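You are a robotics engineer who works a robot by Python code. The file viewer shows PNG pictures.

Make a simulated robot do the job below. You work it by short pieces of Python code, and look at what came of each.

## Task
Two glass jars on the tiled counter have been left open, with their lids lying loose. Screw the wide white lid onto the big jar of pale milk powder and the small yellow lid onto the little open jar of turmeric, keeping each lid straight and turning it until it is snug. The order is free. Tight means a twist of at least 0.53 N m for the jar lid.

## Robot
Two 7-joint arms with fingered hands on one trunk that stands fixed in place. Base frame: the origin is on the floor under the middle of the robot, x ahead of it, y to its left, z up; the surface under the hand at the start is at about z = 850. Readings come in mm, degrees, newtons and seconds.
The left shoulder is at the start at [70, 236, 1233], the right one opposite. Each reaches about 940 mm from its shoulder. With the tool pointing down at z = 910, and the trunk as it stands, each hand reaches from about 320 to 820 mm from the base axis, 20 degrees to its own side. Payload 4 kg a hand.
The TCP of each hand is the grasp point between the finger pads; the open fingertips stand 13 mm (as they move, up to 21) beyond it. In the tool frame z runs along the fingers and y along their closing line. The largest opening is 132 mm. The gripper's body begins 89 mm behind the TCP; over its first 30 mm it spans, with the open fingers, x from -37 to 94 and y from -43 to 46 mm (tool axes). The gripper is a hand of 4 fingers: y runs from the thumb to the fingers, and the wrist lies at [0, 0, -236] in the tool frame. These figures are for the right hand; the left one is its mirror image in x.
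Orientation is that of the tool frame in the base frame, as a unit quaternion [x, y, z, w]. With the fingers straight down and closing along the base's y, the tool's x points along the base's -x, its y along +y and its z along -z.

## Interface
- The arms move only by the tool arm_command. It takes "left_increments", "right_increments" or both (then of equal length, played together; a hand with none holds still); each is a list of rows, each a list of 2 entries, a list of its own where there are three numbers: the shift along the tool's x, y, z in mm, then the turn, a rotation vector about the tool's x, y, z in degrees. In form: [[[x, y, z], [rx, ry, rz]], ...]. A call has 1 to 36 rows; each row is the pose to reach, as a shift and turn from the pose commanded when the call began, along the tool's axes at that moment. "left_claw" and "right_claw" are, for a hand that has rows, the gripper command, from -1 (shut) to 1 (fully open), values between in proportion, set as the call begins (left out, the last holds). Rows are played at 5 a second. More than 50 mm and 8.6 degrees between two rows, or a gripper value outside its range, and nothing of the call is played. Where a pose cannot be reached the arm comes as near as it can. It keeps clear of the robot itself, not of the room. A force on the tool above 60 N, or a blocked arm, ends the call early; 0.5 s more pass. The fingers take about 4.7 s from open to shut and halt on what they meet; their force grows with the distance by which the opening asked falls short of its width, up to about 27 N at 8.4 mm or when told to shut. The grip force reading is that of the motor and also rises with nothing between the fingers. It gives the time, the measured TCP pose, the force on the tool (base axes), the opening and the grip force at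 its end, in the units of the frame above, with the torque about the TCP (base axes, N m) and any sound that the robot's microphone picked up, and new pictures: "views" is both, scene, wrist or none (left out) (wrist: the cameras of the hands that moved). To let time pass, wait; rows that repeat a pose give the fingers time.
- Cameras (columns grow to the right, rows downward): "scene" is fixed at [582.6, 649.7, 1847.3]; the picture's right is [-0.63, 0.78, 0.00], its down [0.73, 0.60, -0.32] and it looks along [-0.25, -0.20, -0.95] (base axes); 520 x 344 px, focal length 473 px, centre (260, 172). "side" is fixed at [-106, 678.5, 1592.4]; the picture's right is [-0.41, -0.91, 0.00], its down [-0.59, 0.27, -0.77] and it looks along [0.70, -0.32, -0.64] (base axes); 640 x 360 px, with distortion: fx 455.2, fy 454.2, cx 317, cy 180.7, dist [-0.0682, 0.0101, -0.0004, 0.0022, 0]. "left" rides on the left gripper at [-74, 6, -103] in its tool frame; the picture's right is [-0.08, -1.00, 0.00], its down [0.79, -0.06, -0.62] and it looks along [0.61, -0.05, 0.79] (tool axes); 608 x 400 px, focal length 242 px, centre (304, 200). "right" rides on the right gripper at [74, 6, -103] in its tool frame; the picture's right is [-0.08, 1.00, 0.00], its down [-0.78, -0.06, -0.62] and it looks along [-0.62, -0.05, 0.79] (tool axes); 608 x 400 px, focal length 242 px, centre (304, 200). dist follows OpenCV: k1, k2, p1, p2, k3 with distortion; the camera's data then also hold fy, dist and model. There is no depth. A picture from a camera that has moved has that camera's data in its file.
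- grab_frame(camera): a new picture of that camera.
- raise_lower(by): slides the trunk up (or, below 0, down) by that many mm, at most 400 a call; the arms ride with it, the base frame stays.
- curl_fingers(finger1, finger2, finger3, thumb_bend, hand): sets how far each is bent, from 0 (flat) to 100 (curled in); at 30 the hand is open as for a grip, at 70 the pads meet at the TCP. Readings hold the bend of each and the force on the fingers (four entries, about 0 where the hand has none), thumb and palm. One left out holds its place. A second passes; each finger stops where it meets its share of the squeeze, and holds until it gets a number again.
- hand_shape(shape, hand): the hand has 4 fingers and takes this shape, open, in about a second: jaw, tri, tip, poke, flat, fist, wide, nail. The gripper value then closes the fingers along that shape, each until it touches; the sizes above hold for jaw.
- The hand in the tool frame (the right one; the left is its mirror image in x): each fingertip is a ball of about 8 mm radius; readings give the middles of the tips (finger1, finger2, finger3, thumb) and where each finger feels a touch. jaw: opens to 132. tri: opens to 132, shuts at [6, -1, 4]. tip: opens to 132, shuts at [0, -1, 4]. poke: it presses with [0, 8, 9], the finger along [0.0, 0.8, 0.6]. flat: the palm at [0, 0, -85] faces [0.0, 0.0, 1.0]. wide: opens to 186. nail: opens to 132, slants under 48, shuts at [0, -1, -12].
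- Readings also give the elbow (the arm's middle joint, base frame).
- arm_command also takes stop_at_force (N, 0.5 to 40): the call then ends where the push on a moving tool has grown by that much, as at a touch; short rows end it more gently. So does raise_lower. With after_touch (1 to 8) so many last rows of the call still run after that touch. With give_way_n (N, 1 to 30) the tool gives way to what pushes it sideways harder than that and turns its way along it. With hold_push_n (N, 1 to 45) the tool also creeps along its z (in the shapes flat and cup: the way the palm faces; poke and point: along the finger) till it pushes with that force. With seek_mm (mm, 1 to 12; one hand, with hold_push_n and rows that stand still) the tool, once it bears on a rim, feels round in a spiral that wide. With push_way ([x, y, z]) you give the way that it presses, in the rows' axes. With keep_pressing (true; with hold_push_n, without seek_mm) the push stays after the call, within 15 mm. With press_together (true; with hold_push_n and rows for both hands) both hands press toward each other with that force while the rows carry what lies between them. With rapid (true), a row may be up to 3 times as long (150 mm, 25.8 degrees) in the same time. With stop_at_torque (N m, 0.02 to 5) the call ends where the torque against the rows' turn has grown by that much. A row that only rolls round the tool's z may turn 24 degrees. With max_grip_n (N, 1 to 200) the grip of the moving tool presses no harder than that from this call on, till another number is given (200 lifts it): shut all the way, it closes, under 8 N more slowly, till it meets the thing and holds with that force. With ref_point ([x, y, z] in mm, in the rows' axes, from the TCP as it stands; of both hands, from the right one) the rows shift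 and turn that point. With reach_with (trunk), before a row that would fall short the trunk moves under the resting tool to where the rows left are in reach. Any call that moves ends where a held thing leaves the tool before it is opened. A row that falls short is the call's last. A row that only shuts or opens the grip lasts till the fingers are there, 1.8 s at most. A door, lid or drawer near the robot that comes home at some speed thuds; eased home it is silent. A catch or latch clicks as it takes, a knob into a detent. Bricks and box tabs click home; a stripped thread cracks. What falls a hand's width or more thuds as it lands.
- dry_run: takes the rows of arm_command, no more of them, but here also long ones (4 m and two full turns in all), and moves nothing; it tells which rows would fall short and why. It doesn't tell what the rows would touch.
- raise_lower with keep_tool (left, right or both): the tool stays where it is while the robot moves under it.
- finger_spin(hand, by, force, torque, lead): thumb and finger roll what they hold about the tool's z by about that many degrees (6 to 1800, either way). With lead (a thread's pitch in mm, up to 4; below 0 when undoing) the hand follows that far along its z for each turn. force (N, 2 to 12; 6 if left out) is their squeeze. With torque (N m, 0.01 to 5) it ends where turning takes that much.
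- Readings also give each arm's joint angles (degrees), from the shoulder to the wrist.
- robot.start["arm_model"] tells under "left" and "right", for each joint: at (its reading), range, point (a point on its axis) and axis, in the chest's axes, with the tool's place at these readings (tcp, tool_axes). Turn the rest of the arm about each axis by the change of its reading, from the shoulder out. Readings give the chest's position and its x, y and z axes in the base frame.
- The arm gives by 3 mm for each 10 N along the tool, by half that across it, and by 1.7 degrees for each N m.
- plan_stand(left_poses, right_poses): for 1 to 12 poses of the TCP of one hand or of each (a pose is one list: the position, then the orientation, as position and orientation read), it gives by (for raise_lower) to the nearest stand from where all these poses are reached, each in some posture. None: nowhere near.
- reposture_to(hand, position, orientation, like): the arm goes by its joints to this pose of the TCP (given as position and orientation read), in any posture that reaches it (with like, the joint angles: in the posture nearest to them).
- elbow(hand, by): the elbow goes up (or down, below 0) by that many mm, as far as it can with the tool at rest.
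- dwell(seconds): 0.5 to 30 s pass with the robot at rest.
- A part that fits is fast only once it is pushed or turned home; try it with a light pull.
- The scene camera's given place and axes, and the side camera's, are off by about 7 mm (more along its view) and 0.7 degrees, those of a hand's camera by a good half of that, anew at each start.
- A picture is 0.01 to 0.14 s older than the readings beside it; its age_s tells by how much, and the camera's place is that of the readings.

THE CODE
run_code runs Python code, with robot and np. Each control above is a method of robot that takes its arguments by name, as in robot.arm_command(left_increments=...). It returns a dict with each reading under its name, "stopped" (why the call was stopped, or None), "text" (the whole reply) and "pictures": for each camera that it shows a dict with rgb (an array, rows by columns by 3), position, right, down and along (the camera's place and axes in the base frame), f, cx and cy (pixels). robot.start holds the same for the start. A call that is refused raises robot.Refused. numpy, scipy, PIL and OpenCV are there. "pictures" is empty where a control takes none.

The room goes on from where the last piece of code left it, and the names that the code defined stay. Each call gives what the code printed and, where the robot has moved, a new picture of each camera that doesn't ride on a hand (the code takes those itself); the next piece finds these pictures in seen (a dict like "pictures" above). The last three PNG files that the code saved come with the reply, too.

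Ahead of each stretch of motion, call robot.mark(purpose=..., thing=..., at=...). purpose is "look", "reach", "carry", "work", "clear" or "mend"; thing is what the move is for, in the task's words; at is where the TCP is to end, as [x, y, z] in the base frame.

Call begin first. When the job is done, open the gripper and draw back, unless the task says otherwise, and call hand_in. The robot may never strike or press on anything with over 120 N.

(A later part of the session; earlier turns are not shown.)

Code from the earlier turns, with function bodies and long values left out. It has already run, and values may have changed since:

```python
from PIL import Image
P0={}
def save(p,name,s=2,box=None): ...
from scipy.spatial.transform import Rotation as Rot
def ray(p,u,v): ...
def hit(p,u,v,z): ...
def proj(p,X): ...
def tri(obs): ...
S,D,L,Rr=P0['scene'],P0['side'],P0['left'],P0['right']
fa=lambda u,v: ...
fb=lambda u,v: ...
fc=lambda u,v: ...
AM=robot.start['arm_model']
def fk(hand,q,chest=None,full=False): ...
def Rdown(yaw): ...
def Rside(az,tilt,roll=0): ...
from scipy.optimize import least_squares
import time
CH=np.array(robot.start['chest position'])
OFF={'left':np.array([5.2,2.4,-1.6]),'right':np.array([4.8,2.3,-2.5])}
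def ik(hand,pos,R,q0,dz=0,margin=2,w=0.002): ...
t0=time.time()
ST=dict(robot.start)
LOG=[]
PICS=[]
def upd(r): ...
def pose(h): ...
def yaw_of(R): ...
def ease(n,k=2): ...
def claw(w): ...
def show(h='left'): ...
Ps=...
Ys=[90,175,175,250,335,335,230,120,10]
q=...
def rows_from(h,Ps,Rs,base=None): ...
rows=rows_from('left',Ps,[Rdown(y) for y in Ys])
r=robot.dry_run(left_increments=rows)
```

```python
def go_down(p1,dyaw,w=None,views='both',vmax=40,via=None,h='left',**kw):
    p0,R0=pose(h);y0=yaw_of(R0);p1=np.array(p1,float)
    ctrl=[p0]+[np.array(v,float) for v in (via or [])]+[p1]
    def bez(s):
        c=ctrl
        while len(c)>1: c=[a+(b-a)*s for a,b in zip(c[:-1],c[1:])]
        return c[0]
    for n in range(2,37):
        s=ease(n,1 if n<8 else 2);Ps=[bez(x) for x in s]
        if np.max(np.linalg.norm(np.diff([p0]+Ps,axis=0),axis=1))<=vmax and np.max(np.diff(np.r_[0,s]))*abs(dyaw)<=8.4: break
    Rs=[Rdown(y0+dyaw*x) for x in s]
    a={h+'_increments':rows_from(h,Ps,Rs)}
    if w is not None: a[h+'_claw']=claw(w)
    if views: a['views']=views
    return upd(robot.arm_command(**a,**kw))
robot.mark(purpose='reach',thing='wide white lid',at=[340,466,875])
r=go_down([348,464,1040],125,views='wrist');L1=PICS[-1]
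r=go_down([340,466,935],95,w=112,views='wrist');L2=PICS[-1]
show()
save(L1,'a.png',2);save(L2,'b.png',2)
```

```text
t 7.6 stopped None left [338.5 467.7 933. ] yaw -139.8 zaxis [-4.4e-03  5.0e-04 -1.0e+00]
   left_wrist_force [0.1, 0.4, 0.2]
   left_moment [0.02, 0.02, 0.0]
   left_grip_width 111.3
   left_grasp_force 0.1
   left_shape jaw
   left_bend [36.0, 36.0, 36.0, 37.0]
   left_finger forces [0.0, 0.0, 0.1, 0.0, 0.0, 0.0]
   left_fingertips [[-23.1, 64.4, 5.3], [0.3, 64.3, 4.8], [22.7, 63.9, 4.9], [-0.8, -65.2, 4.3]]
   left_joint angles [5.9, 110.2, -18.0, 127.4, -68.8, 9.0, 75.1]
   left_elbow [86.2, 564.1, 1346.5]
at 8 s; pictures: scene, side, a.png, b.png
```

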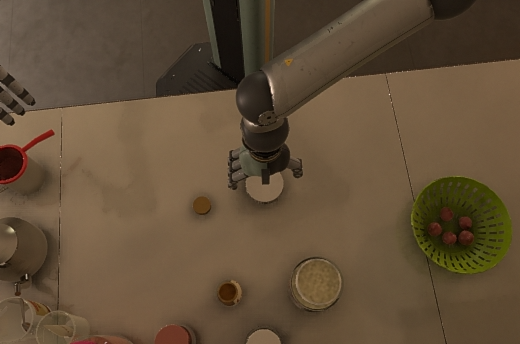

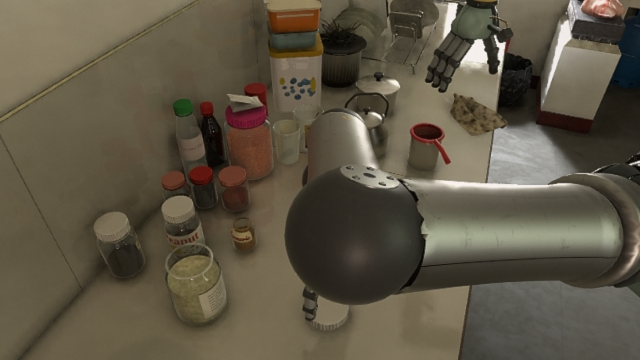

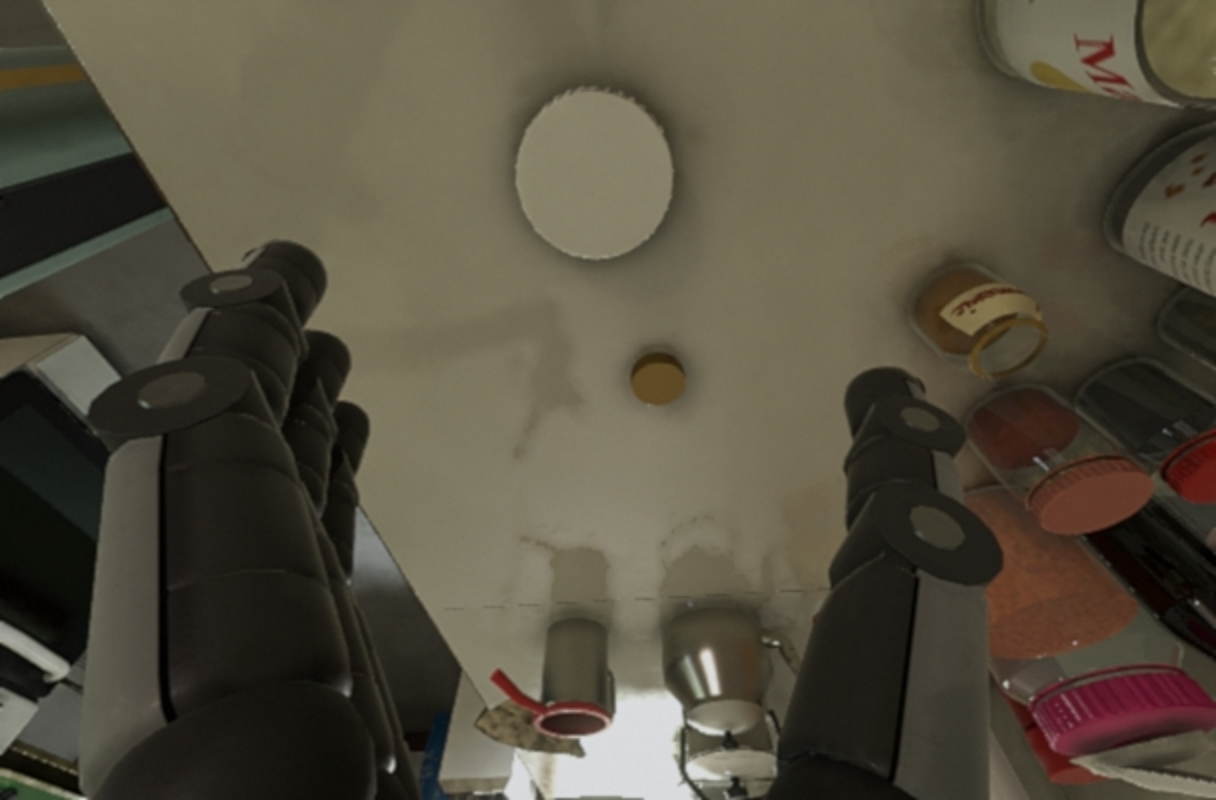

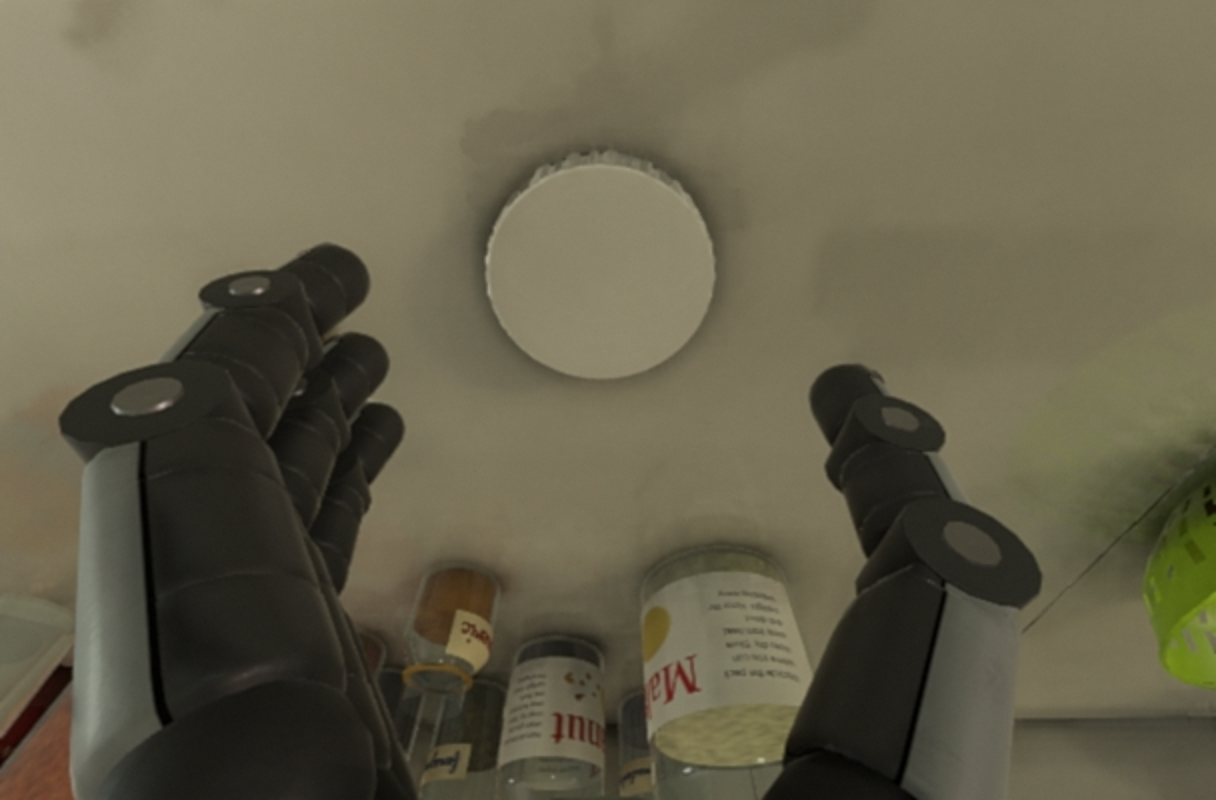

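```python
from scipy.ndimage import map_coordinates, gaussian_filter
from PIL import ImageDraw
def grab(c,n=1):
    ims=[]
    for i in range(n):
        r=robot.grab_frame(camera=c);p=dict(r['pictures'][c]);ims.append(np.asarray(p['rgb'],float))
    p['rgb']=np.mean(ims,0);p['cam']=c
    if c in('left','right'): p['tcp']=np.array(ST[c+'_position']);p['q']=np.array(ST[c+'_orientation'])
    return p
L2b=grab('left',4);S1=grab('scene',6);D1=grab('side',6)
print(L2['position'],L2b['position'],L2['along'],L2b['along'],L1['tcp'],L1['q'],L1['age_s'])
S['cam']='scene';D['cam']='side'
def circ(c,r,n=72,a0=0,a1=360):
    t=np.radians(np.linspace(a0,a1,n,endpoint=False));return np.array(c)+r*np.stack([np.cos(t),np.sin(t),0*t],1)
def edges(p,pts,mode,rng=4,ch=(1/3,1/3,1/3),sig=0.6):
    g=gaussian_filter(np.asarray(p['rgb'],float)@np.array(ch),sig)
    T=np.roll(pts,-1,0)-np.roll(pts,1,0);N=np.stack([T[:,1],-T[:,0]],1);N/=np.linalg.norm(N,axis=1)[:,None]
    if np.mean(np.sum(N*(pts-pts.mean(0)),1))<0:N=-N
    s=np.arange(-rng,rng+.01,.1);out=[];st=[]
    for a,nn in zip(pts,N):
        q=a+s[:,None]*nn
        if q[:,0].min()<1 or q[:,1].min()<1 or q[:,0].max()>g.shape[1]-1 or q[:,1].max()>g.shape[0]-1: continue
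        pr=lambda d:map_coordinates(g,[q[:,1]+d*nn[1]-.5,q[:,0]+d*nn[0]-.5],order=1)
        if mode=='in': v=pr(-.7)-pr(.7)
        elif mode=='out': v=pr(.7)-pr(-.7)
        elif mode=='ridge': v=np.minimum(pr(0)-pr(2),pr(0)-pr(-2))+ (pr(0)-.5*(pr(2)+pr(-2)))
        i=np.argmax(v)
        if 0<i<len(s)-1: out.append(q[i]);st.append(v[i])
    return np.array(out),np.array(st)
def tile(items,name,sz=480,cols=3):
    ims=[]
    for p,sets in items:
        allp=np.vstack([s for s in sets if len(s)]);c=(allp.min(0)+allp.max(0))/2;h=int(np.ptp(allp,axis=0).max()*.65+5)
        b=(int(c[0])-h,int(c[1])-h,int(c[0])+h,int(c[1])+h);k=sz/(2*h)
        im=Image.fromarray(np.clip(np.asarray(p['rgb'],float)*1.4,0,255).astype(np.uint8)).crop(b).resize((sz,sz),Image.BICUBIC);d=ImageDraw.Draw(im)
        for s,col in zip(sets,['red','cyan','lime','yellow','magenta']):
            for u,v in s:
                x,y=(u-b[0])*k,(v-b[1])*k;d.ellipse([x-1,y-1,x+1,y+1],fill=col)
        ims.append(im)
    W=Image.new('RGB',(sz*min(cols,len(ims)),sz*((len(ims)+cols-1)//cols)))
    for i,im in enumerate(ims):W.paste(im,(sz*(i%cols),sz*(i//cols)))
    W.save(name)
C0={'white':[340,466,868,41],'yel':[460,388,862,19],'big':[452,677,980,39],'small':[567,555,915,17]}
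YCH=(0.5,0.5,-1.)
spec=[(L,'white',(297,97),'in',None),(L1,'white',(297.5,88),'in',None),(L2b,'white',(300.5,135.5),'in',None),(S,'white',(264.7,183.9),'in',None),(D,'white',(326.7,306),'in',None),
(L,'yel',(360.7,9.5),'in',(1,0,-1)),(L1,'yel',(329,191.5),'in',(1,0,-.6)),(S1,'yel',(201.9,205),'in',(1,0,-1)),(D,'yel',(335.7,250.5),'in',(1,0,-.7)),
(S1,'big',(318.6,281.9),'ridge',None),(D1,'big',(189.3,261.3),'ridge',None),(L,'big',None,'ridge',None),
(S1,'small',(227.7,291.9),'ridge',(1,0,-.5)),(D1,'small',(242.2,224),'ridge',(1,0,-1.3)),(L1,'small',(504.5,173),'ridge',(1,0,-1.3)),(L2b,'small',(219,339),'ridge',(1,0,-1.3))]
OBS=[];items=[]
for p,n,c,mode,ch in spec:
    pts=proj(p,circ(C0[n][:3],C0[n][3]))
    if c is not None: pts+=np.array(c)-(pts.min(0)+pts.max(0))/2
    e,st=edges(p,pts,mode,rng=3 if c is not None else 7,ch=ch or (1/3,1/3,1/3));e=e[st>0.35*np.median(st)]
    OBS.append([p,n,e]);items.append((p,[e,pts[::3]]))
tile(items[:9],'a.png',420);tile(items[9:],'b.png',420)
```

```text
[ 286.6  413.  1036.2] [ 286.6  413.  1036.2] [ 0.4358  0.4329 -0.7891] [ 0.4358  0.4329 -0.7891] [ 347.4  463.3 1041.2] [ 0.887 -0.461  0.003 -0.001] 0.134
at 8 s; pictures: a.png, b.png
```

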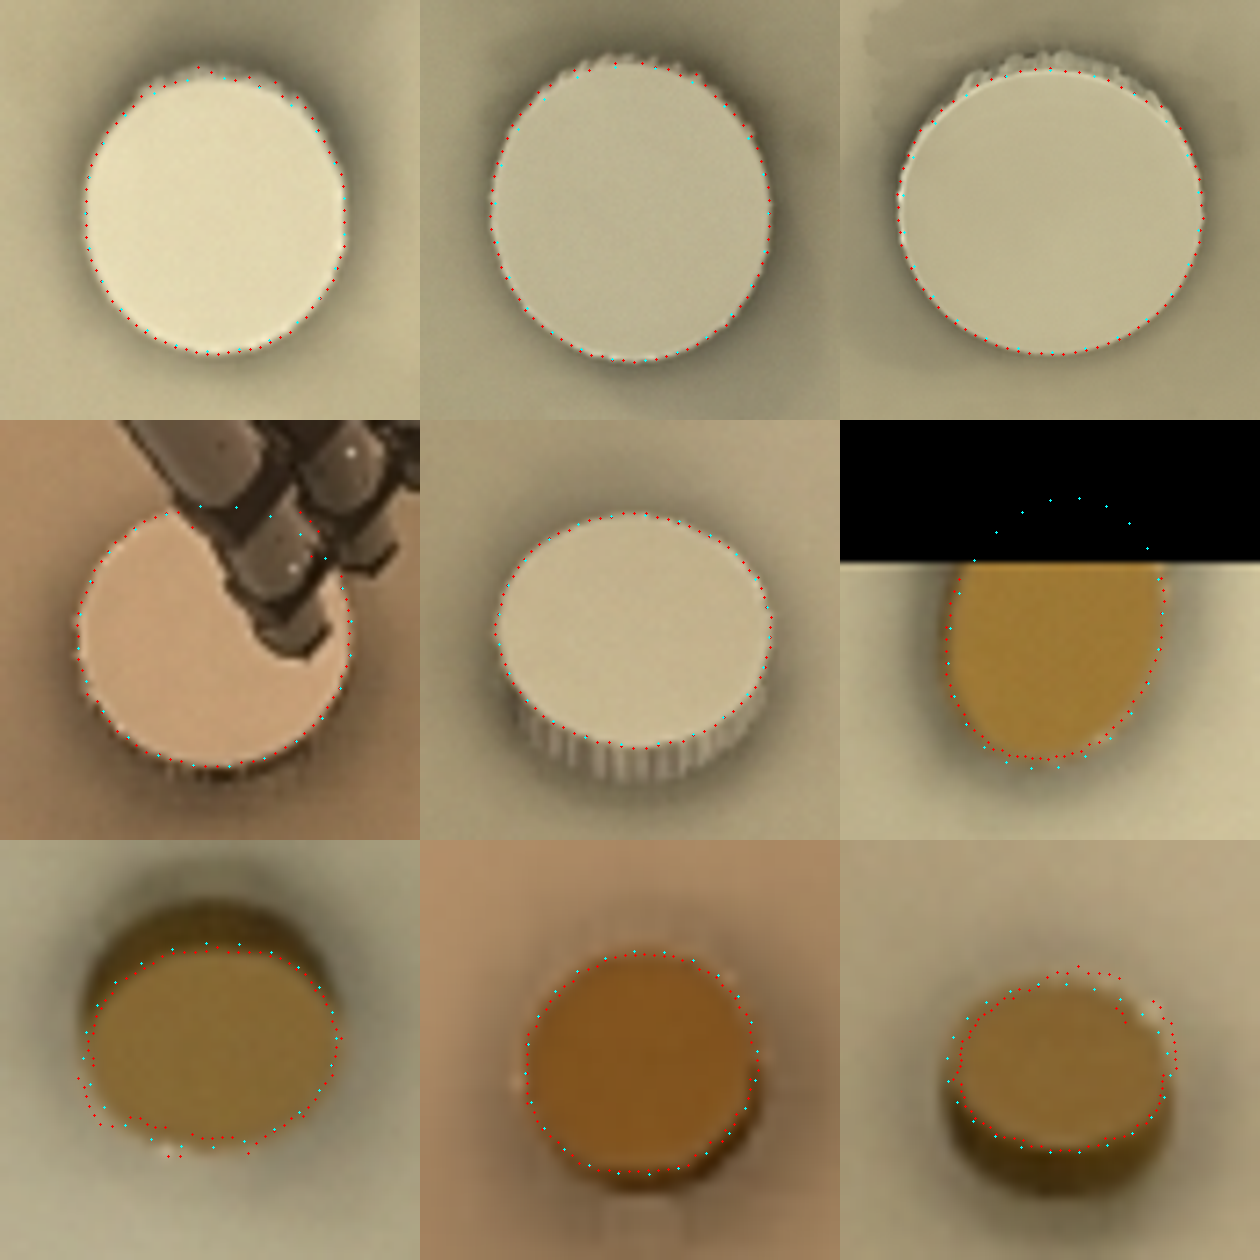

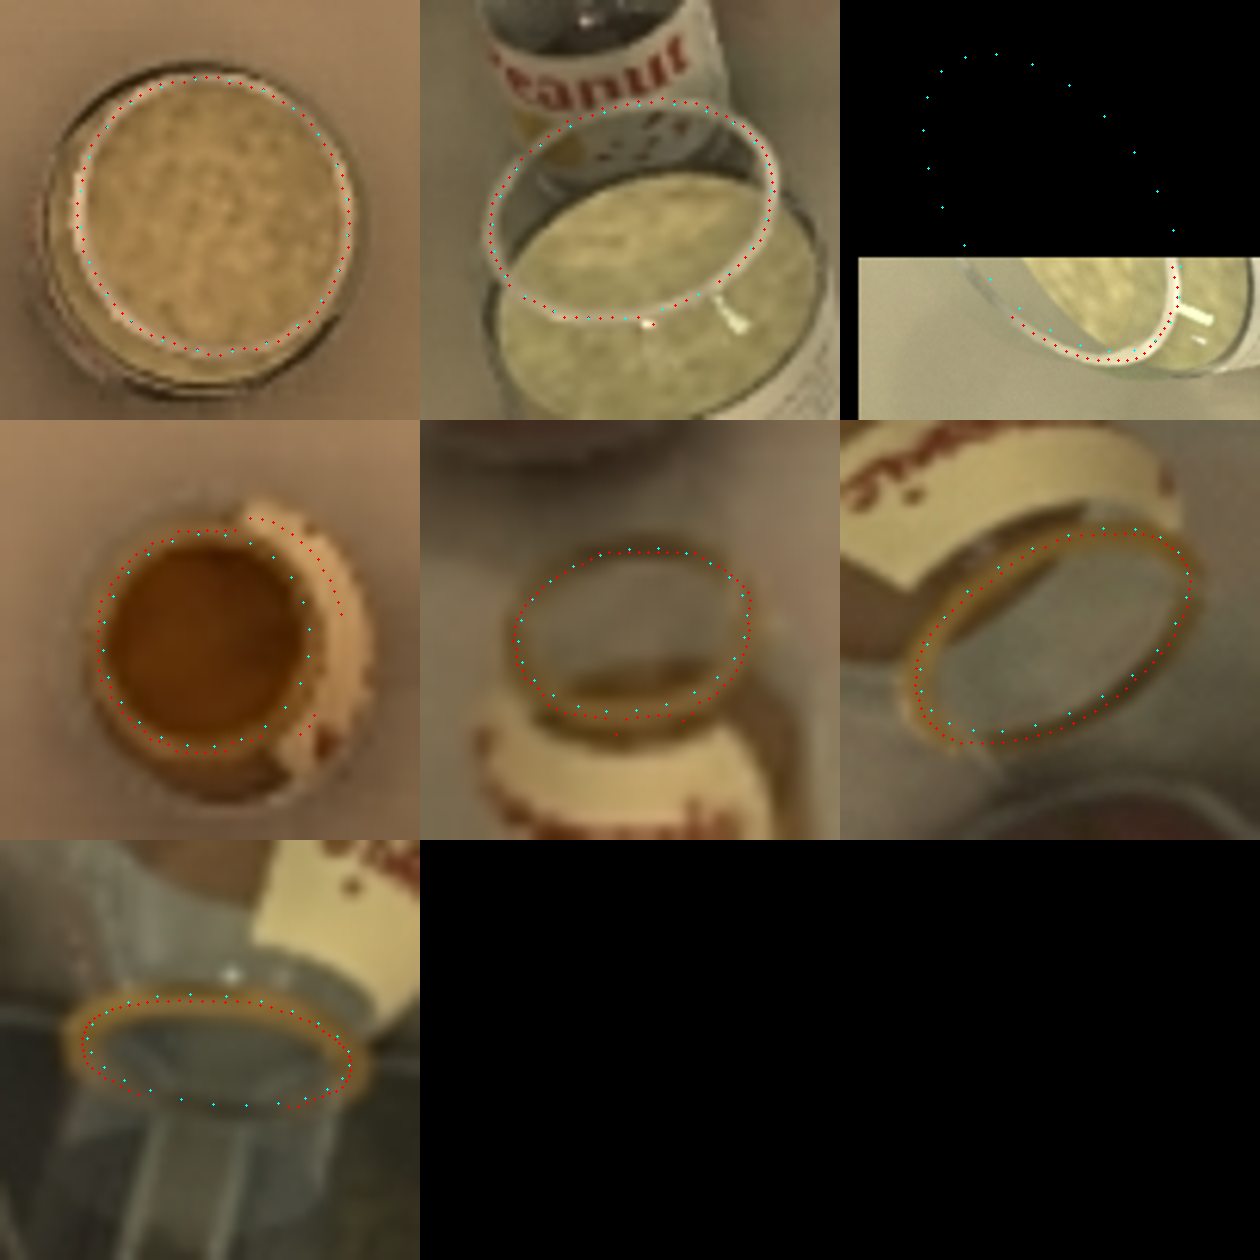

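```python
def adj(p,d):
    M=np.stack([p['right'],p['down'],p['along']],1);M2=M@Rot.from_rotvec(np.radians(d[3:6])).as_matrix()
    q={k:v for k,v in p.items()};q['position']=p['position']+M@d[:3];q['right'],q['down'],q['along']=M2.T
    return q
def poly_dist(e,pts):
    d=((e[:,None]-pts[None])**2).sum(2);i=d.argmin(1)
    T=np.roll(pts,-1,0)-np.roll(pts,1,0);N=np.stack([T[:,1],-T[:,0]],1);N/=np.linalg.norm(N,axis=1)[:,None]
    return ((e-pts[i])*N[i]).sum(1)
CAL={c:np.zeros(6) for c in('left','right','scene','side')}
SIG={'left':[2.3,2.3,3.5,.25,.25,.25],'right':[2.3,2.3,3.5,.25,.25,.25],'scene':[4,4,8,.45,.45,.45],'side':[4,4,8,.45,.45,.45]}
PTS=[]  # (pic,name,uv,sigma)
PT0={}
def bundle(verbose=True,extra=None):
    cams=list(CAL);names=sorted({o[1] for o in OBS});pn=sorted({o[1] for o in PTS})
    pics={id(o[0]):o[0] for o in OBS+PTS};hp=[i for i,p in pics.items() if p['cam'] in('left','right')]
    x0=np.r_[np.concatenate([CAL[c] for c in cams]),np.concatenate([C0[n] for n in names]),np.zeros(6*len(hp)),np.array([PT0[n] for n in pn]).ravel()]
    def un(x):
        cal={c:x[6*i:6*i+6] for i,c in enumerate(cams)};o=24
        C={n:x[o+4*i:o+4*i+4] for i,n in enumerate(names)};o+=4*len(names)
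        N={k:x[o+6*i:o+6*i+6] for i,k in enumerate(hp)};o+=6*len(hp)
        Pt={n:x[o+3*i:o+3*i+3] for i,n in enumerate(pn)}
        return cal,C,N,Pt
    def f(x,det=False):
        cal,C,N,Pt=un(x);A={k:adj(p,cal[p['cam']]+N.get(k,0)) for k,p in pics.items()};res=[]
        for p,n,e in OBS:
            d=poly_dist(e,proj(A[id(p)],circ(C[n][:3],C[n][3],180)))
            if det: print(p['cam'],n,len(e),np.median(abs(d)).round(2))
            d=np.sign(d)*np.sqrt(np.log1p((d/.6)**2))*.6
            res.append(d/.25/np.sqrt(12))
        for p,n,uv,sg in PTS:
            d=proj(A[id(p)],Pt[n])[0]-uv
            if det: print(p['cam'],n,d.round(2))
            res.append(d/sg)
        for c in cams: res.append(cal[c]/SIG[c])
        for k in hp: res.append(N[k]/[.4,.4,.4,.1,.1,.1])
        if extra: res.append(extra(cal,C,Pt))
        return np.concatenate(res)
    s=least_squares(f,x0,max_nfev=80,diff_step=None,x_scale='jac');cal,C,N,Pt=un(s.x)
    sd=un(np.sqrt(np.diag(np.linalg.pinv(s.jac.T@s.jac))))
    if verbose: f(s.x,True)
    for c in cams: CAL[c]=cal[c];print(c,cal[c].round(2),sd[0][c].round(2))
    for n in names: C0[n]=list(C[n]);print(n,C[n].round(1),sd[1][n].round(2))
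    for n in pn: PT0[n]=Pt[n];print(n,Pt[n].round(1),sd[3][n].round(1))
    print('noise',[N[k].round(2).tolist() for k in hp],s.cost)
def cal(p): return adj(p,CAL[p['cam']])
# initial offsets from centres
for c,ps in (('scene',(S,S1)),('side',(D,D1))):
    def g(d): return np.concatenate([(proj(adj(p,d),C0[n][:3])[0]-cc) for p,n,cc,_,_ in spec if any(p is x for x in ps)]+[d/SIG[c]])
    CAL[c]=least_squares(g,np.zeros(6)).x
e,st=edges(S1,proj(cal(S1),circ(C0['small'][:3],16)),'out',rng=2.5);OBS[12]=[S1,'small_in',e];C0['small_in']=[567,555,915,16]
tie=lambda cal,C,Pt:(C['small'][:3]-C['small_in'][:3])/[.1,.1,1]
t0=time.time();bundle(extra=tie);print(time.time()-t0)
```

```text
left white 72 0.16
left white 69 0.19
left white 70 0.21
scene white 62 0.22
side white 72 0.14
left yel 47 0.22
left yel 72 0.26
scene yel 72 0.16
side yel 72 0.43
scene big 72 0.2
side big 70 0.13
left big 25 0.25
scene small_in 72 0.38
side small 72 0.14
left small 72 0.16
left small 59 0.12
left [ 1.96 -1.   -1.07 -0.02  0.13 -0.13] [0.7  1.56 2.06 0.14 0.15 0.17]
right [-0. -0. -0.  0.  0.  0.] [2.3  2.3  3.5  0.25 0.25 0.25]
scene [ 0.41 -2.11 -6.52  0.16  0.04  0.73] [3.18 3.04 3.87 0.18 0.18 0.22]
side [-0.49  1.81  0.33  0.06 -0.44  0.11] [2.73 2.95 3.09 0.19 0.18 0.18]
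big [451.2 677.  983.   39.5] [0.93 1.   2.66 0.23]
small [564.9 554.1 916.   17.5] [1.04 0.91 2.85 0.13]
small_in [564.9 554.1 916.   17.2] [1.04 0.91 3.   0.28]
white [339.5 465.4 872.3  41.3] [0.41 0.43 2.84 0.2 ]
yel [459.7 387.9 866.6  18.9] [0.66 0.64 3.   0.15]
noise [[0.03, -0.07, -0.1, 0.04, -0.0, 0.01], [-0.1, -0.11, 0.22, 0.01, 0.02, -0.1], [0.12, 0.16, -0.13, -0.05, 0.01, 0.06]] 72.6975889455557
4.83397364616394
at 8 s; pictures: none, as the robot has not moved
```

```python
def sphere_out(p,c,r,n=36):
    d=c-p['position'];d/=np.linalg.norm(d);a=np.cross(d,[0.3,0.5,0.1]);a/=np.linalg.norm(a);b=np.cross(d,a)
    t=np.linspace(0,2*np.pi,n,endpoint=False);return proj(p,c+r*(np.outer(np.cos(t),a)+np.outer(np.sin(t),b)))
p,R=pose('left');tips=[p+R.apply(t) for t in [[-23,64.2,5],[0,64.2,5],[23,64.2,5],[0,-65.2,4.3]]]
A=cal(L2b)
w=C0['white'];y=C0['yel'];b=C0['big'];s_=C0['small']
tile([(L2b,[sphere_out(A,t,8) for t in tips[:3]]),(L2b,[sphere_out(A,tips[3],8),sphere_out(A,tips[3],10)]),
(D,[proj(cal(D),circ(w[:3],w[3])),proj(cal(D),circ([w[0],w[1],850],w[3]))]),
(L1,[proj(cal(L1),circ(y[:3],y[3])),proj(cal(L1),circ([y[0],y[1],850],y[3]))]),
(L2b,[proj(A,circ([b[0],b[1],850],50)),proj(A,circ([b[0],b[1],940],50))]),
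(L2b,[proj(A,circ([s_[0],s_[1],850],25)),proj(A,circ([s_[0],s_[1],895],25)),proj(A,circ(s_[:3],s_[3]))])],'a.png',500)
```

```text
at 8 s; pictures: a.png
```

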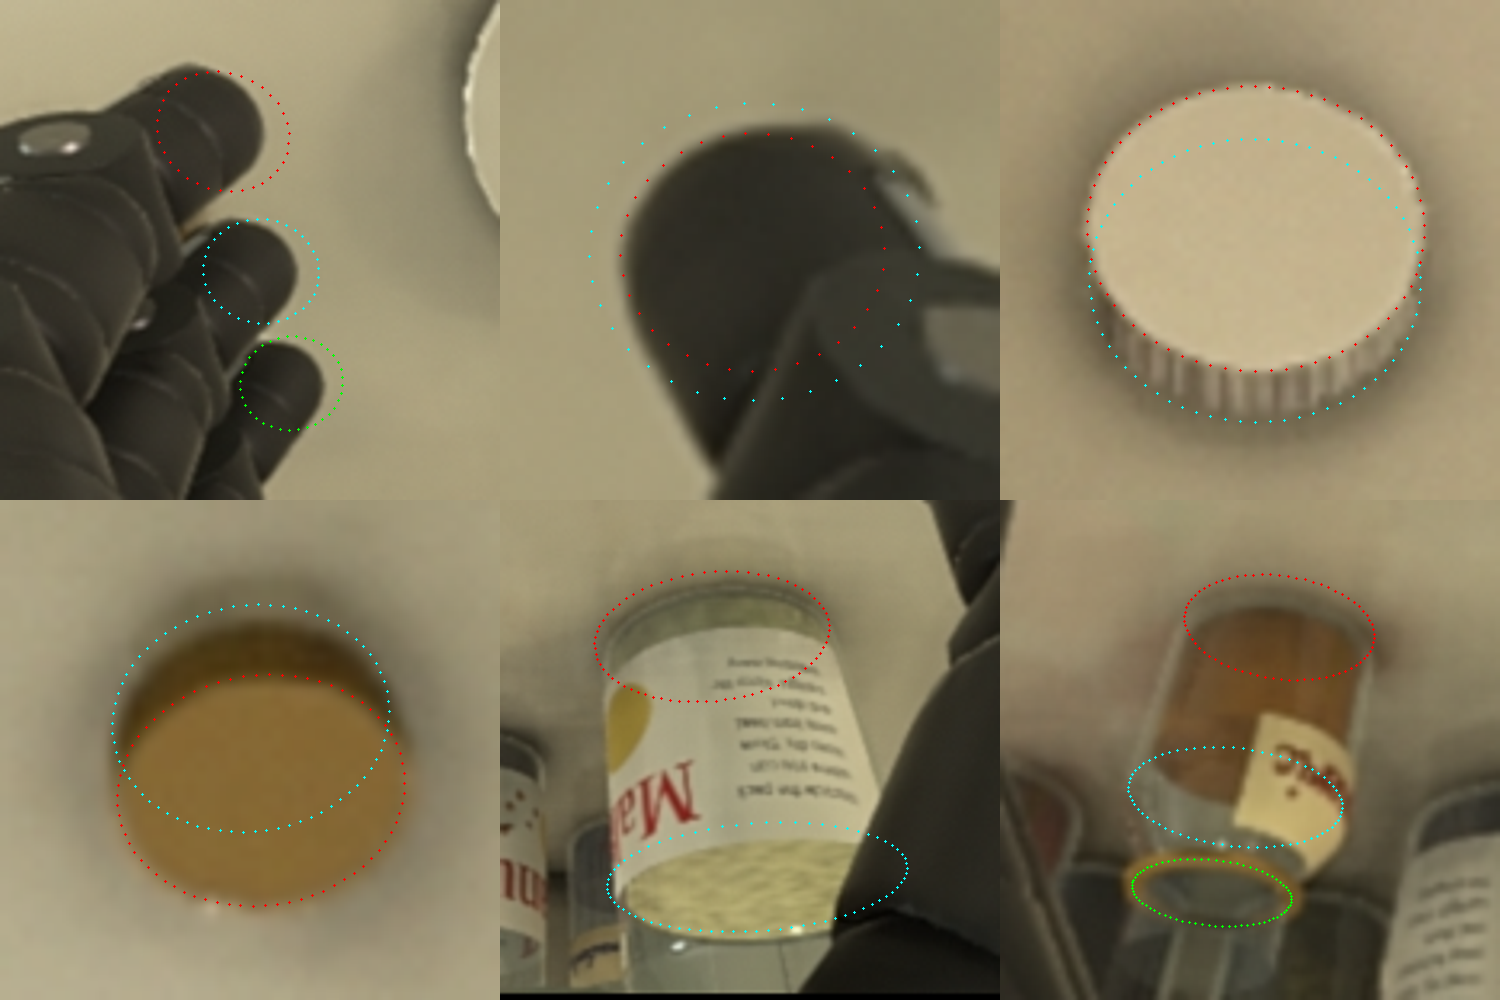

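```python
TIPOBS=[]
for pic,tt in ((L2b,[[-23,64.2,5],[0,64.2,5],[23,64.2,5],[0,-65.2,4.3]]),(L,[[-23,74.1,5],[0,74.1,5],[23,74.1,5],[0,-75.5,4.3]])):
    Rq=Rot.from_quat(pic['q'])
    for j,t in enumerate(tt):
        X=pic['tcp']+Rq.apply(t);pts=sphere_out(cal(pic),X,8,48);c=pts.mean(0)
        e,st=edges(pic,pts,'out',rng=8);d=e-c;ang=np.degrees(np.arctan2(-d[:,1],d[:,0]))
        m=((ang>-25)&(ang<65)) if j<3 else ((ang>100)|(ang<-175))
        TIPOBS.append((pic,X,e[m&(st>10)],8 if j<3 else 8.5))
def tipres(cl,rad=None):
    out=[]
    for pic,X,e,r in TIPOBS:
        A=adj(pic,cl[pic['cam']]);d=A['along']+np.outer((e[:,0]-A['cx'])/A['f'],A['right'])+np.outer((e[:,1]-A['cy'])/A['f'],A['down']);d/=np.linalg.norm(d,axis=1)[:,None]
        out.append(np.linalg.norm(np.cross(d,X-A['position']),axis=1)-r)
    return out
ex=lambda cl,C,Pt:np.r_[tie(cl,C,Pt),np.concatenate(tipres(cl))/3]
bundle(False,ex);print([x.round(1).tolist() for x in tipres(CAL)])
```

```text
left [ 2.48 -2.76  2.    0.08  0.08 -0.17] [0.55 0.58 0.65 0.13 0.14 0.16]
right [-0. -0.  0. -0.  0. -0.] [2.3  2.3  3.5  0.25 0.25 0.25]
scene [ 0.35 -1.99 -3.31  0.09  0.05  0.7 ] [3.17 3.02 3.34 0.18 0.18 0.22]
side [-0.66  3.    2.86 -0.05 -0.44  0.11] [2.71 2.75 2.73 0.18 0.18 0.18]
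big [451.1 677.1 979.6  39.5] [0.9  0.99 1.15 0.23]
small [564.9 554.3 912.1  17.5] [1.03 0.89 1.11 0.12]
small_in [564.9 554.3 912.1  17.2] [1.03 0.89 1.47 0.28]
white [339.6 465.6 868.6  41.3] [0.41 0.41 1.18 0.2 ]
yel [459.8 388.  862.6  18.9] [0.65 0.62 1.35 0.14]
noise [[-0.02, -0.06, -0.12, 0.03, -0.02, 0.0], [-0.11, -0.17, 0.16, 0.03, 0.02, -0.1], [-0.0, 0.13, -0.13, -0.04, -0.02, 0.07]] 79.12255266984184
[[0.1, -0.2, -0.3, -0.6, -0.9, -0.9, -1.2, -1.4, -1.6, -1.6, -1.7, -1.9], [0.0, -0.2, -0.5, -0.6, -0.9, -0.9, -1.1, -1.1, -1.2, -1.4, -1.7, -1.8, -1.9], [0.0, -0.1, -0.3, -0.6, -0.7, -1.0, -0.9, -1.2, -1.3, -1.4, -1.5, -1.6, -1.8], [0.4, 0.4, 0.5, 0.7, 0.8, 0.9, 1.1, 1.1, 1.2, 1.3, 1.4, 1.5], [0.6, 0.6, 0.8, 0.8, 0.8, 0.8, 0.8, 0.8, 0.8, 0.7, 0.6, 0.7], [0.3, 0.3, 0.4, 0.6, 0.6, 0.7, 0.7, 0.7, 0.8, 0.6, 0.7, 0.6, 0.6], [0.2, 0.3, 0.3, 0.5, 0.6, 0.6, 0.6, 0.6, 0.7, 0.6, 0.7, 0.6, 0.6, 0.7], [-1.4, -1.5, -1.4, -1.4, -1.5, -1.3, -0.7, -0.5, -0.5, -0.5, -0.4, -0.3]]
at 8 s; pictures: none, as the robot has not moved
```

```python
robot.mark(purpose='reach',thing='wide white lid',at=[339.6,465.6,866])
r=go_down([339.6,465.6,866],0,w=100,views='wrist',vmax=22);L3=PICS[-1]
show();print(r['text'][:100])
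w=C0['white'];pts=proj(cal(L3),circ(w[:3],w[3]));e,st=edges(L3,pts,'in',rng=3)
tile([(L3,[e,pts])],'a.png',700);save(L3,'b.png',2)
```

```text
t 9.0 stopped None left [339.5 467.3 866.8] yaw -139.8 zaxis [-4.4e-03  5.0e-04 -1.0e+00]
   left_wrist_force [0.3, 0.3, 0.0]
   left_moment [0.0, 0.01, -0.03]
   left_grip_width 100.4
   left_grasp_force 0.1
   left_shape jaw
   left_bend [40.0, 40.0, 40.0, 40.0]
   left_finger forces [0.0, 0.0, 0.0, 0.0, 0.0, 0.1]
   left_fingertips [[-23.4, 58.3, 5.6], [0.0, 57.7, 4.8], [23.2, 57.9, 4.9], [-0.2, -58.6, 4.3]]
   left_joint angles [-4.1, 101.0, -15.1, 123.5, -68.2, -1.2, 72.4]
   left_elbow [109.3, 576.8, 1288.1]
t: 9.0
left_position: [339.5, 467.3, 866.8]
left_orientation: [0.939, 0.344, -0.002, -0.001]
left_wr
at 9 s; pictures: scene, side, a.png, b.png
```

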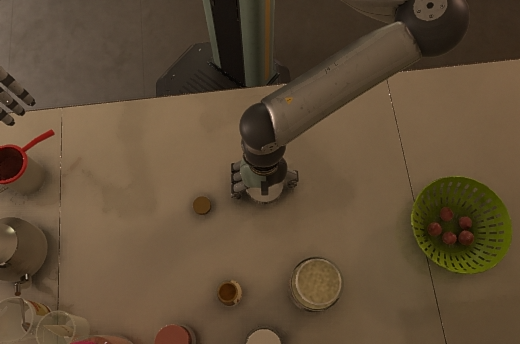

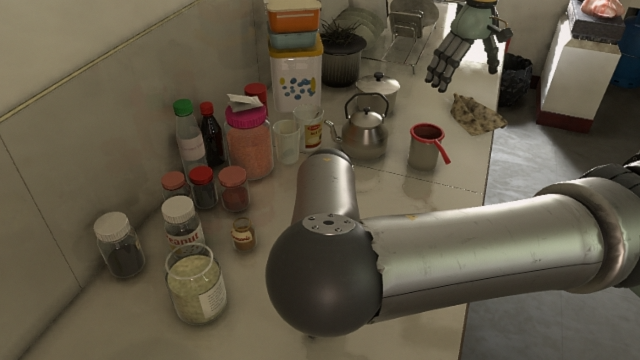

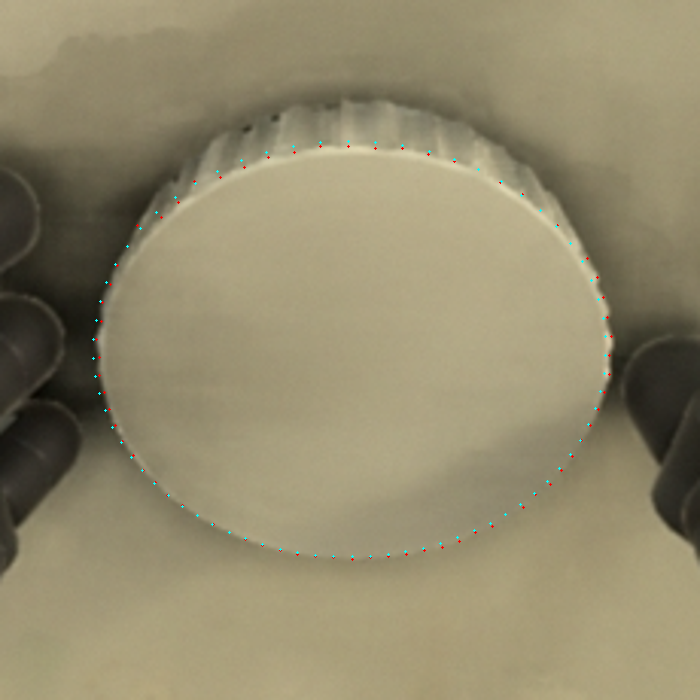

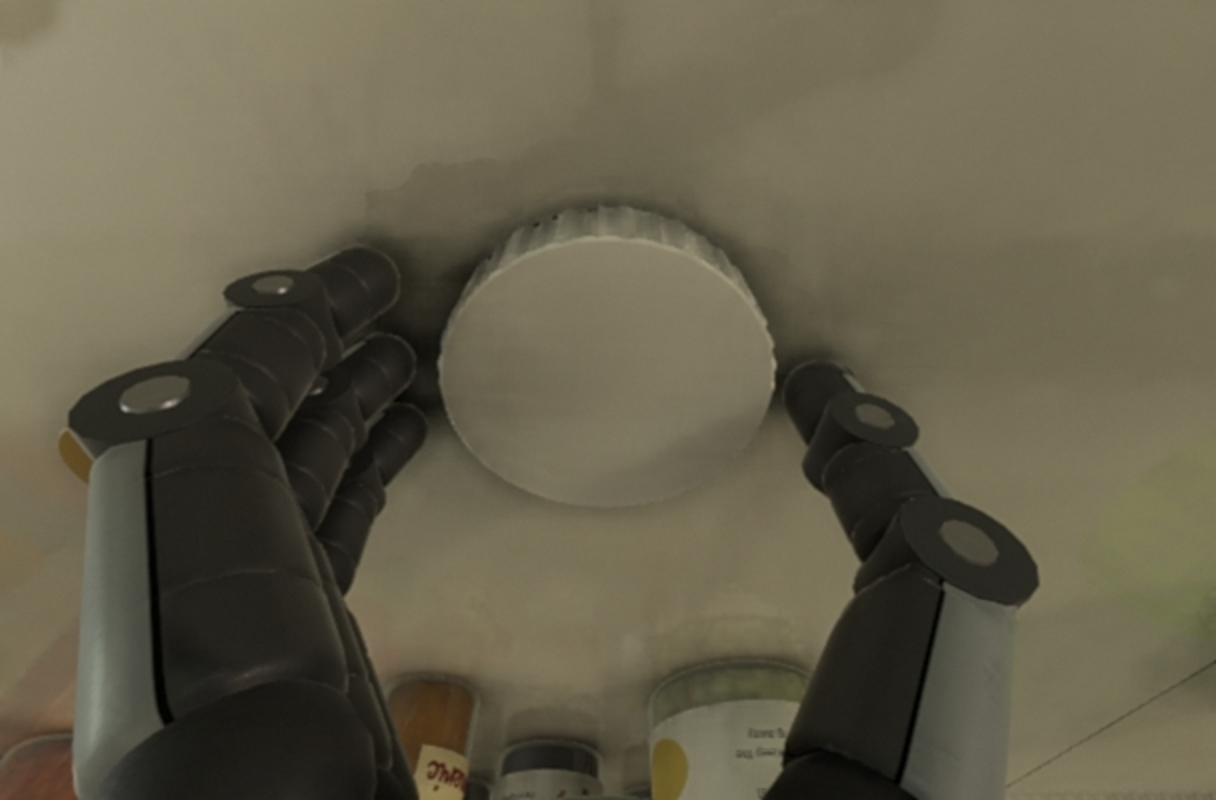

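```python
OBS.append([L3,'white',e[st>0.3*np.median(st)]])
p,R=pose('left')
r=upd(robot.arm_command(left_increments=rows_from('left',[[339.4,465.8,866.2]],[R]),left_claw=-1,views='wrist'));L4=PICS[-1]
print(r['text']);save(L4,'b.png',2)
```

```text
t: 9.6
left_position: [340.9, 463.3, 864.8]
left_orientation: [0.939, 0.344, -0.002, -0.001]
left_wrist_force: [-0.7, 0.2, -0.2]
left_moment: [0.02, 0.03, 0.04]
left_grip_width: 93.8
left_grasp_force: 0.0
left_shape: jaw
left_bend: [43.0, 43.0, 43.0, 41.0]
left_finger forces: [0.0, 0.0, 0.0, 0.0, 0.0, 0.0]
left_fingertips: [[-23.0, 52.7, 4.8], [0.7, 53.2, 4.3], [23.2, 53.1, 4.7], [-0.1, -55.3, 5.3]]
left_joint angles: [-4.6, 100.5, -14.1, 123.6, -68.8, -1.4, 72.7]
left_elbow: [105.4, 579.8, 1287.6]
right_position: [558.2, 47.2, 1148.7]
right_orientation: [0.001, 1.0, -0.001, -0.001]
right_wrist_force: [0.3, 0.5, 0.1]
right_moment: [-0.01, 0.0, -0.01]
right_grip_width: 132.0
right_grasp_force: 0.1
right_shape: jaw
right_bend: [30.0, 30.0, 30.0, 30.0]
right_finger forces: [0.0, 0.0, 0.0, 0.0, 0.0, 0.0]
right_fingertips: [[22.8, 74.4, 5.0], [0.6, 74.5, 4.6], [-22.4, 73.3, 4.5], [-0.1, -74.8, 4.1]]
right_joint angles: [129.2, -7.6, -114.9, 62.9, -83.8, 47.8, 64.2]
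right_elbow: [343.4, -162.8, 1439.1]
left joints allow a turn about the tool's z of: [250.0, -100.0]
trunk travel left (down, up): [-712.0, 228.0]
chest position: [4.6, 2.5, 1232.3]
chest axes: [[1.0, 0.0, -0.003], [0.0, 1.0, -0.0023], [0.003, 0.0023, 1.0]]
at 10 s; pictures: scene, side, b.png
```

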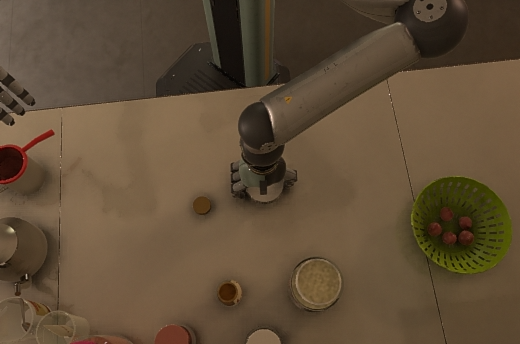

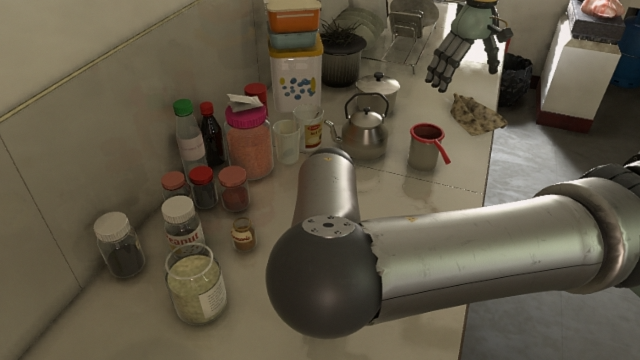

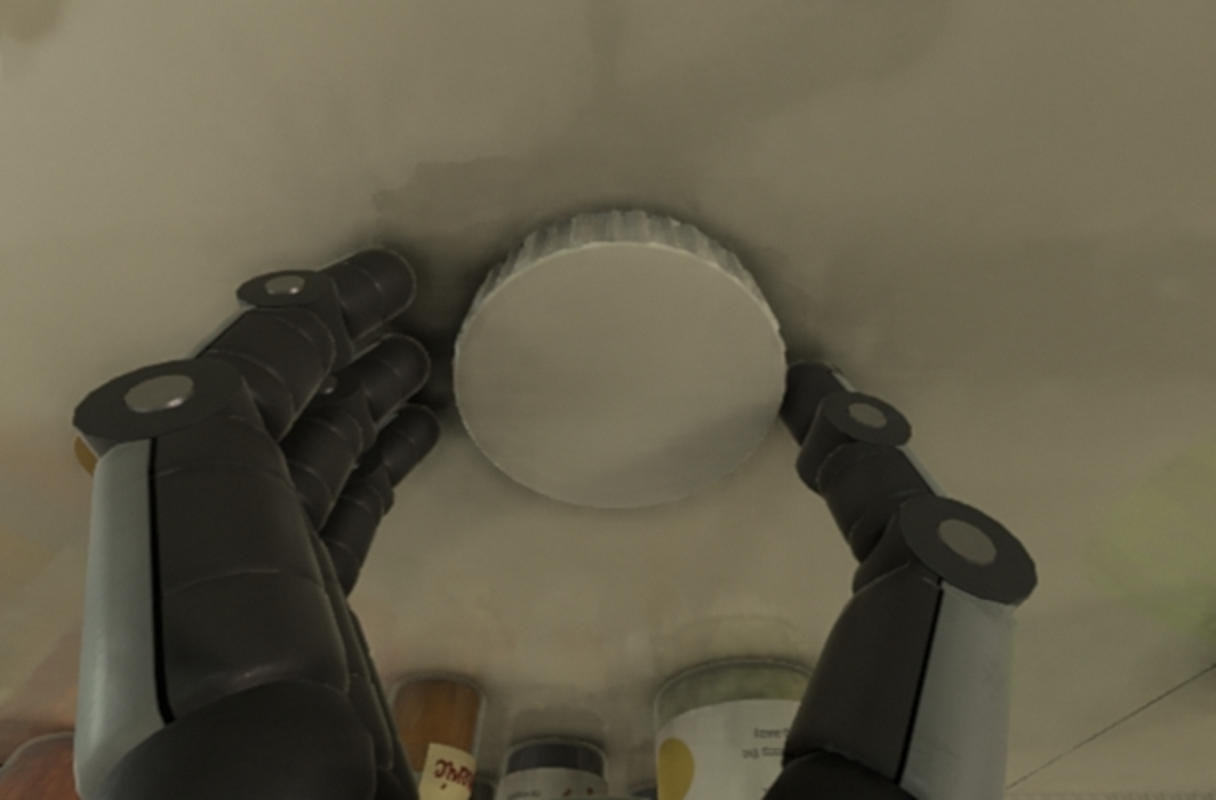

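```python
r=upd(robot.dwell(seconds=0.5));show()
L5=grab('left',3)
def tool_cam(p):
    A=cal(p);Rq=Rot.from_quat(p['q']);B=dict(A)
    B['position']=Rq.inv().apply(A['position']-p['tcp'])
    for k in('right','down','along'):B[k]=Rq.inv().apply(A[k])
    return B
def fit_circle(A,c0,r,mode='in',ch=(1/3,1/3,1/3),rngs=(8,3),fixz=False,thr=.3,mask=None):
    c=np.array(c0,float)
    for rng in rngs:
        e,st=edges(A,proj(A,circ(c,r,120)),mode,rng=rng,ch=ch);e=e[st>thr*np.median(st)]
        if mask: e=e[mask(e)]
        g=lambda x:poly_dist(e,proj(A,circ([x[0],x[1],c0[2] if fixz else x[2]],r,240)))
        s=least_squares(g,c,loss='cauchy',f_scale=.5);c=s.x
    return c,e,np.median(abs(s.fun))
B=tool_cam(L5);c,e,md=fit_circle(B,[0,0,-4],41.3);print('lid in tool',c.round(1),md)
B4=tool_cam(L4);print(fit_circle(B4,[0,-2,-4],41.3)[::2])
tile([(L5,[e,proj(B,circ(c,41.3))])],'a.png',800)
```

```text
t 10.6 stopped None left [340.8 463.4 865. ] yaw -139.8 zaxis [-4.4e-03  5.0e-04 -1.0e+00]
   left_wrist_force [-0.1, 0.2, 0.8]
   left_moment [0.01, -0.02, 0.0]
   left_grip_width 73.0
   left_grasp_force 0.5
   left_shape jaw
   left_bend [51.0, 47.0, 51.0, 45.0]
   left_finger forces [0.5, 0.1, 0.5, 0.0, 0.9, 0.0]
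   left_fingertips [[-22.8, 39.0, 4.9], [-0.2, 45.9, 4.6], [22.8, 39.1, 5.1], [-0.6, -53.0, 4.1]]
   left_joint angles [-4.5, 100.6, -14.1, 123.7, -68.8, -1.4, 72.7]
   left_elbow [105.4, 579.8, 1287.6]
   left_mean force [0.38, 0.52, 0.37]
   left_touch [[-20.3, 32.3, 4.6], None, [18.7, 32.3, 5.6], [-0.3, -44.0, 1.2]]
lid in tool [ 1.7 -4.6 -5.9] 0.23728961622981837
(array([ 1.48402266, -5.91866061, -6.28024411]), np.float64(0.21647646664372672))
at 11 s; pictures: scene, side, a.png
```

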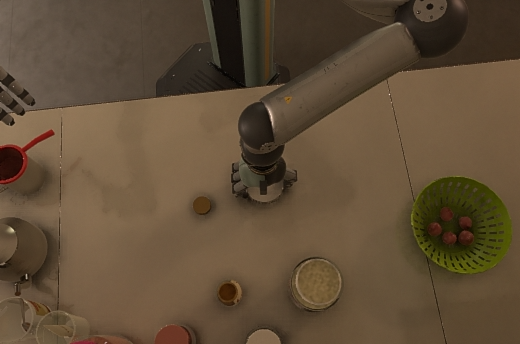

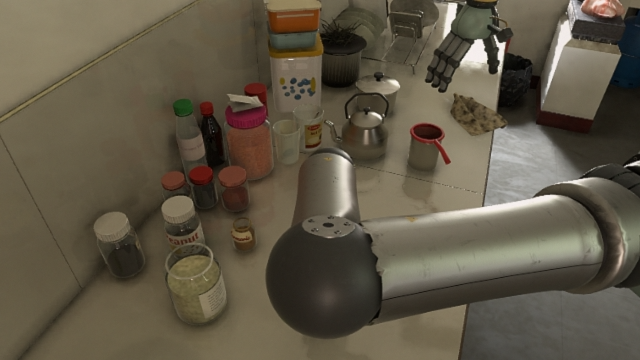

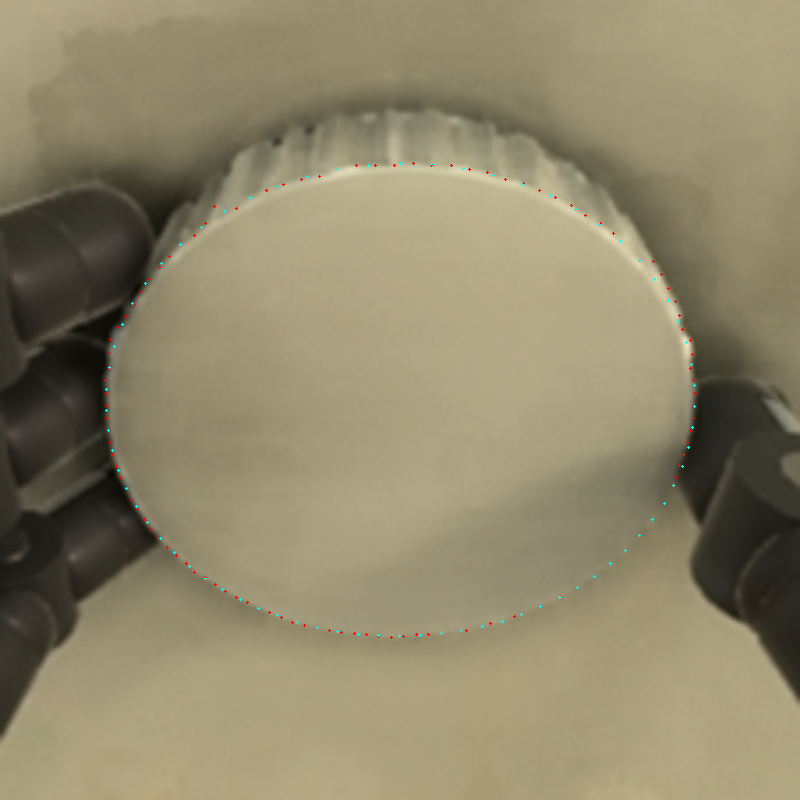

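```python
r=robot.grab_frame(camera='left');print(r['text'][:600],list(r.keys()))
if 'left_grasp_force' not in r: r=robot.dwell(seconds=0.5)
upd(r);show()
L5=grab('left',3);B=tool_cam(L5);c,e,md=fit_circle(B,[0,-2,-5],41.3);print('lid in tool',c.round(1),md)
tile([(L5,[e,proj(B,circ(c,41.3))])],'a.png',800)
```

```text
taken ['stopped', 'text', 'taken', 'pictures']
t 11.1 stopped None left [340.6 463.4 864.8] yaw -139.8 zaxis [-4.4e-03  5.0e-04 -1.0e+00]
   left_wrist_force [-0.3, -0.2, -0.1]
   left_moment [-0.01, 0.0, 0.02]
   left_grip_width 70.3
   left_grasp_force 27.4
   left_shape jaw
   left_bend [52.0, 48.0, 52.0, 48.0]
   left_finger forces [7.4, 7.1, 7.0, 0.1, 21.3, 0.0]
   left_fingertips [[-22.8, 39.0, 4.9], [0.3, 44.6, 5.0], [22.8, 38.2, 5.3], [-0.2, -48.4, 3.1]]
   left_joint angles [-4.6, 100.6, -14.2, 123.6, -68.8, -1.4, 72.7]
   left_elbow [105.4, 579.8, 1287.6]
   left_mean force [-0.06, -0.08, -0.1]
   left_touch [[-21.2, 32.8, 4.6], [0.0, 39.3, 5.4], [20.0, 34.0, 4.8], [-0.1, -42.0, 2.9]]
lid in tool [ 1.7 -4.3 -6.3] 0.21476215257336206
at 11 s; pictures: scene, side, a.png
```

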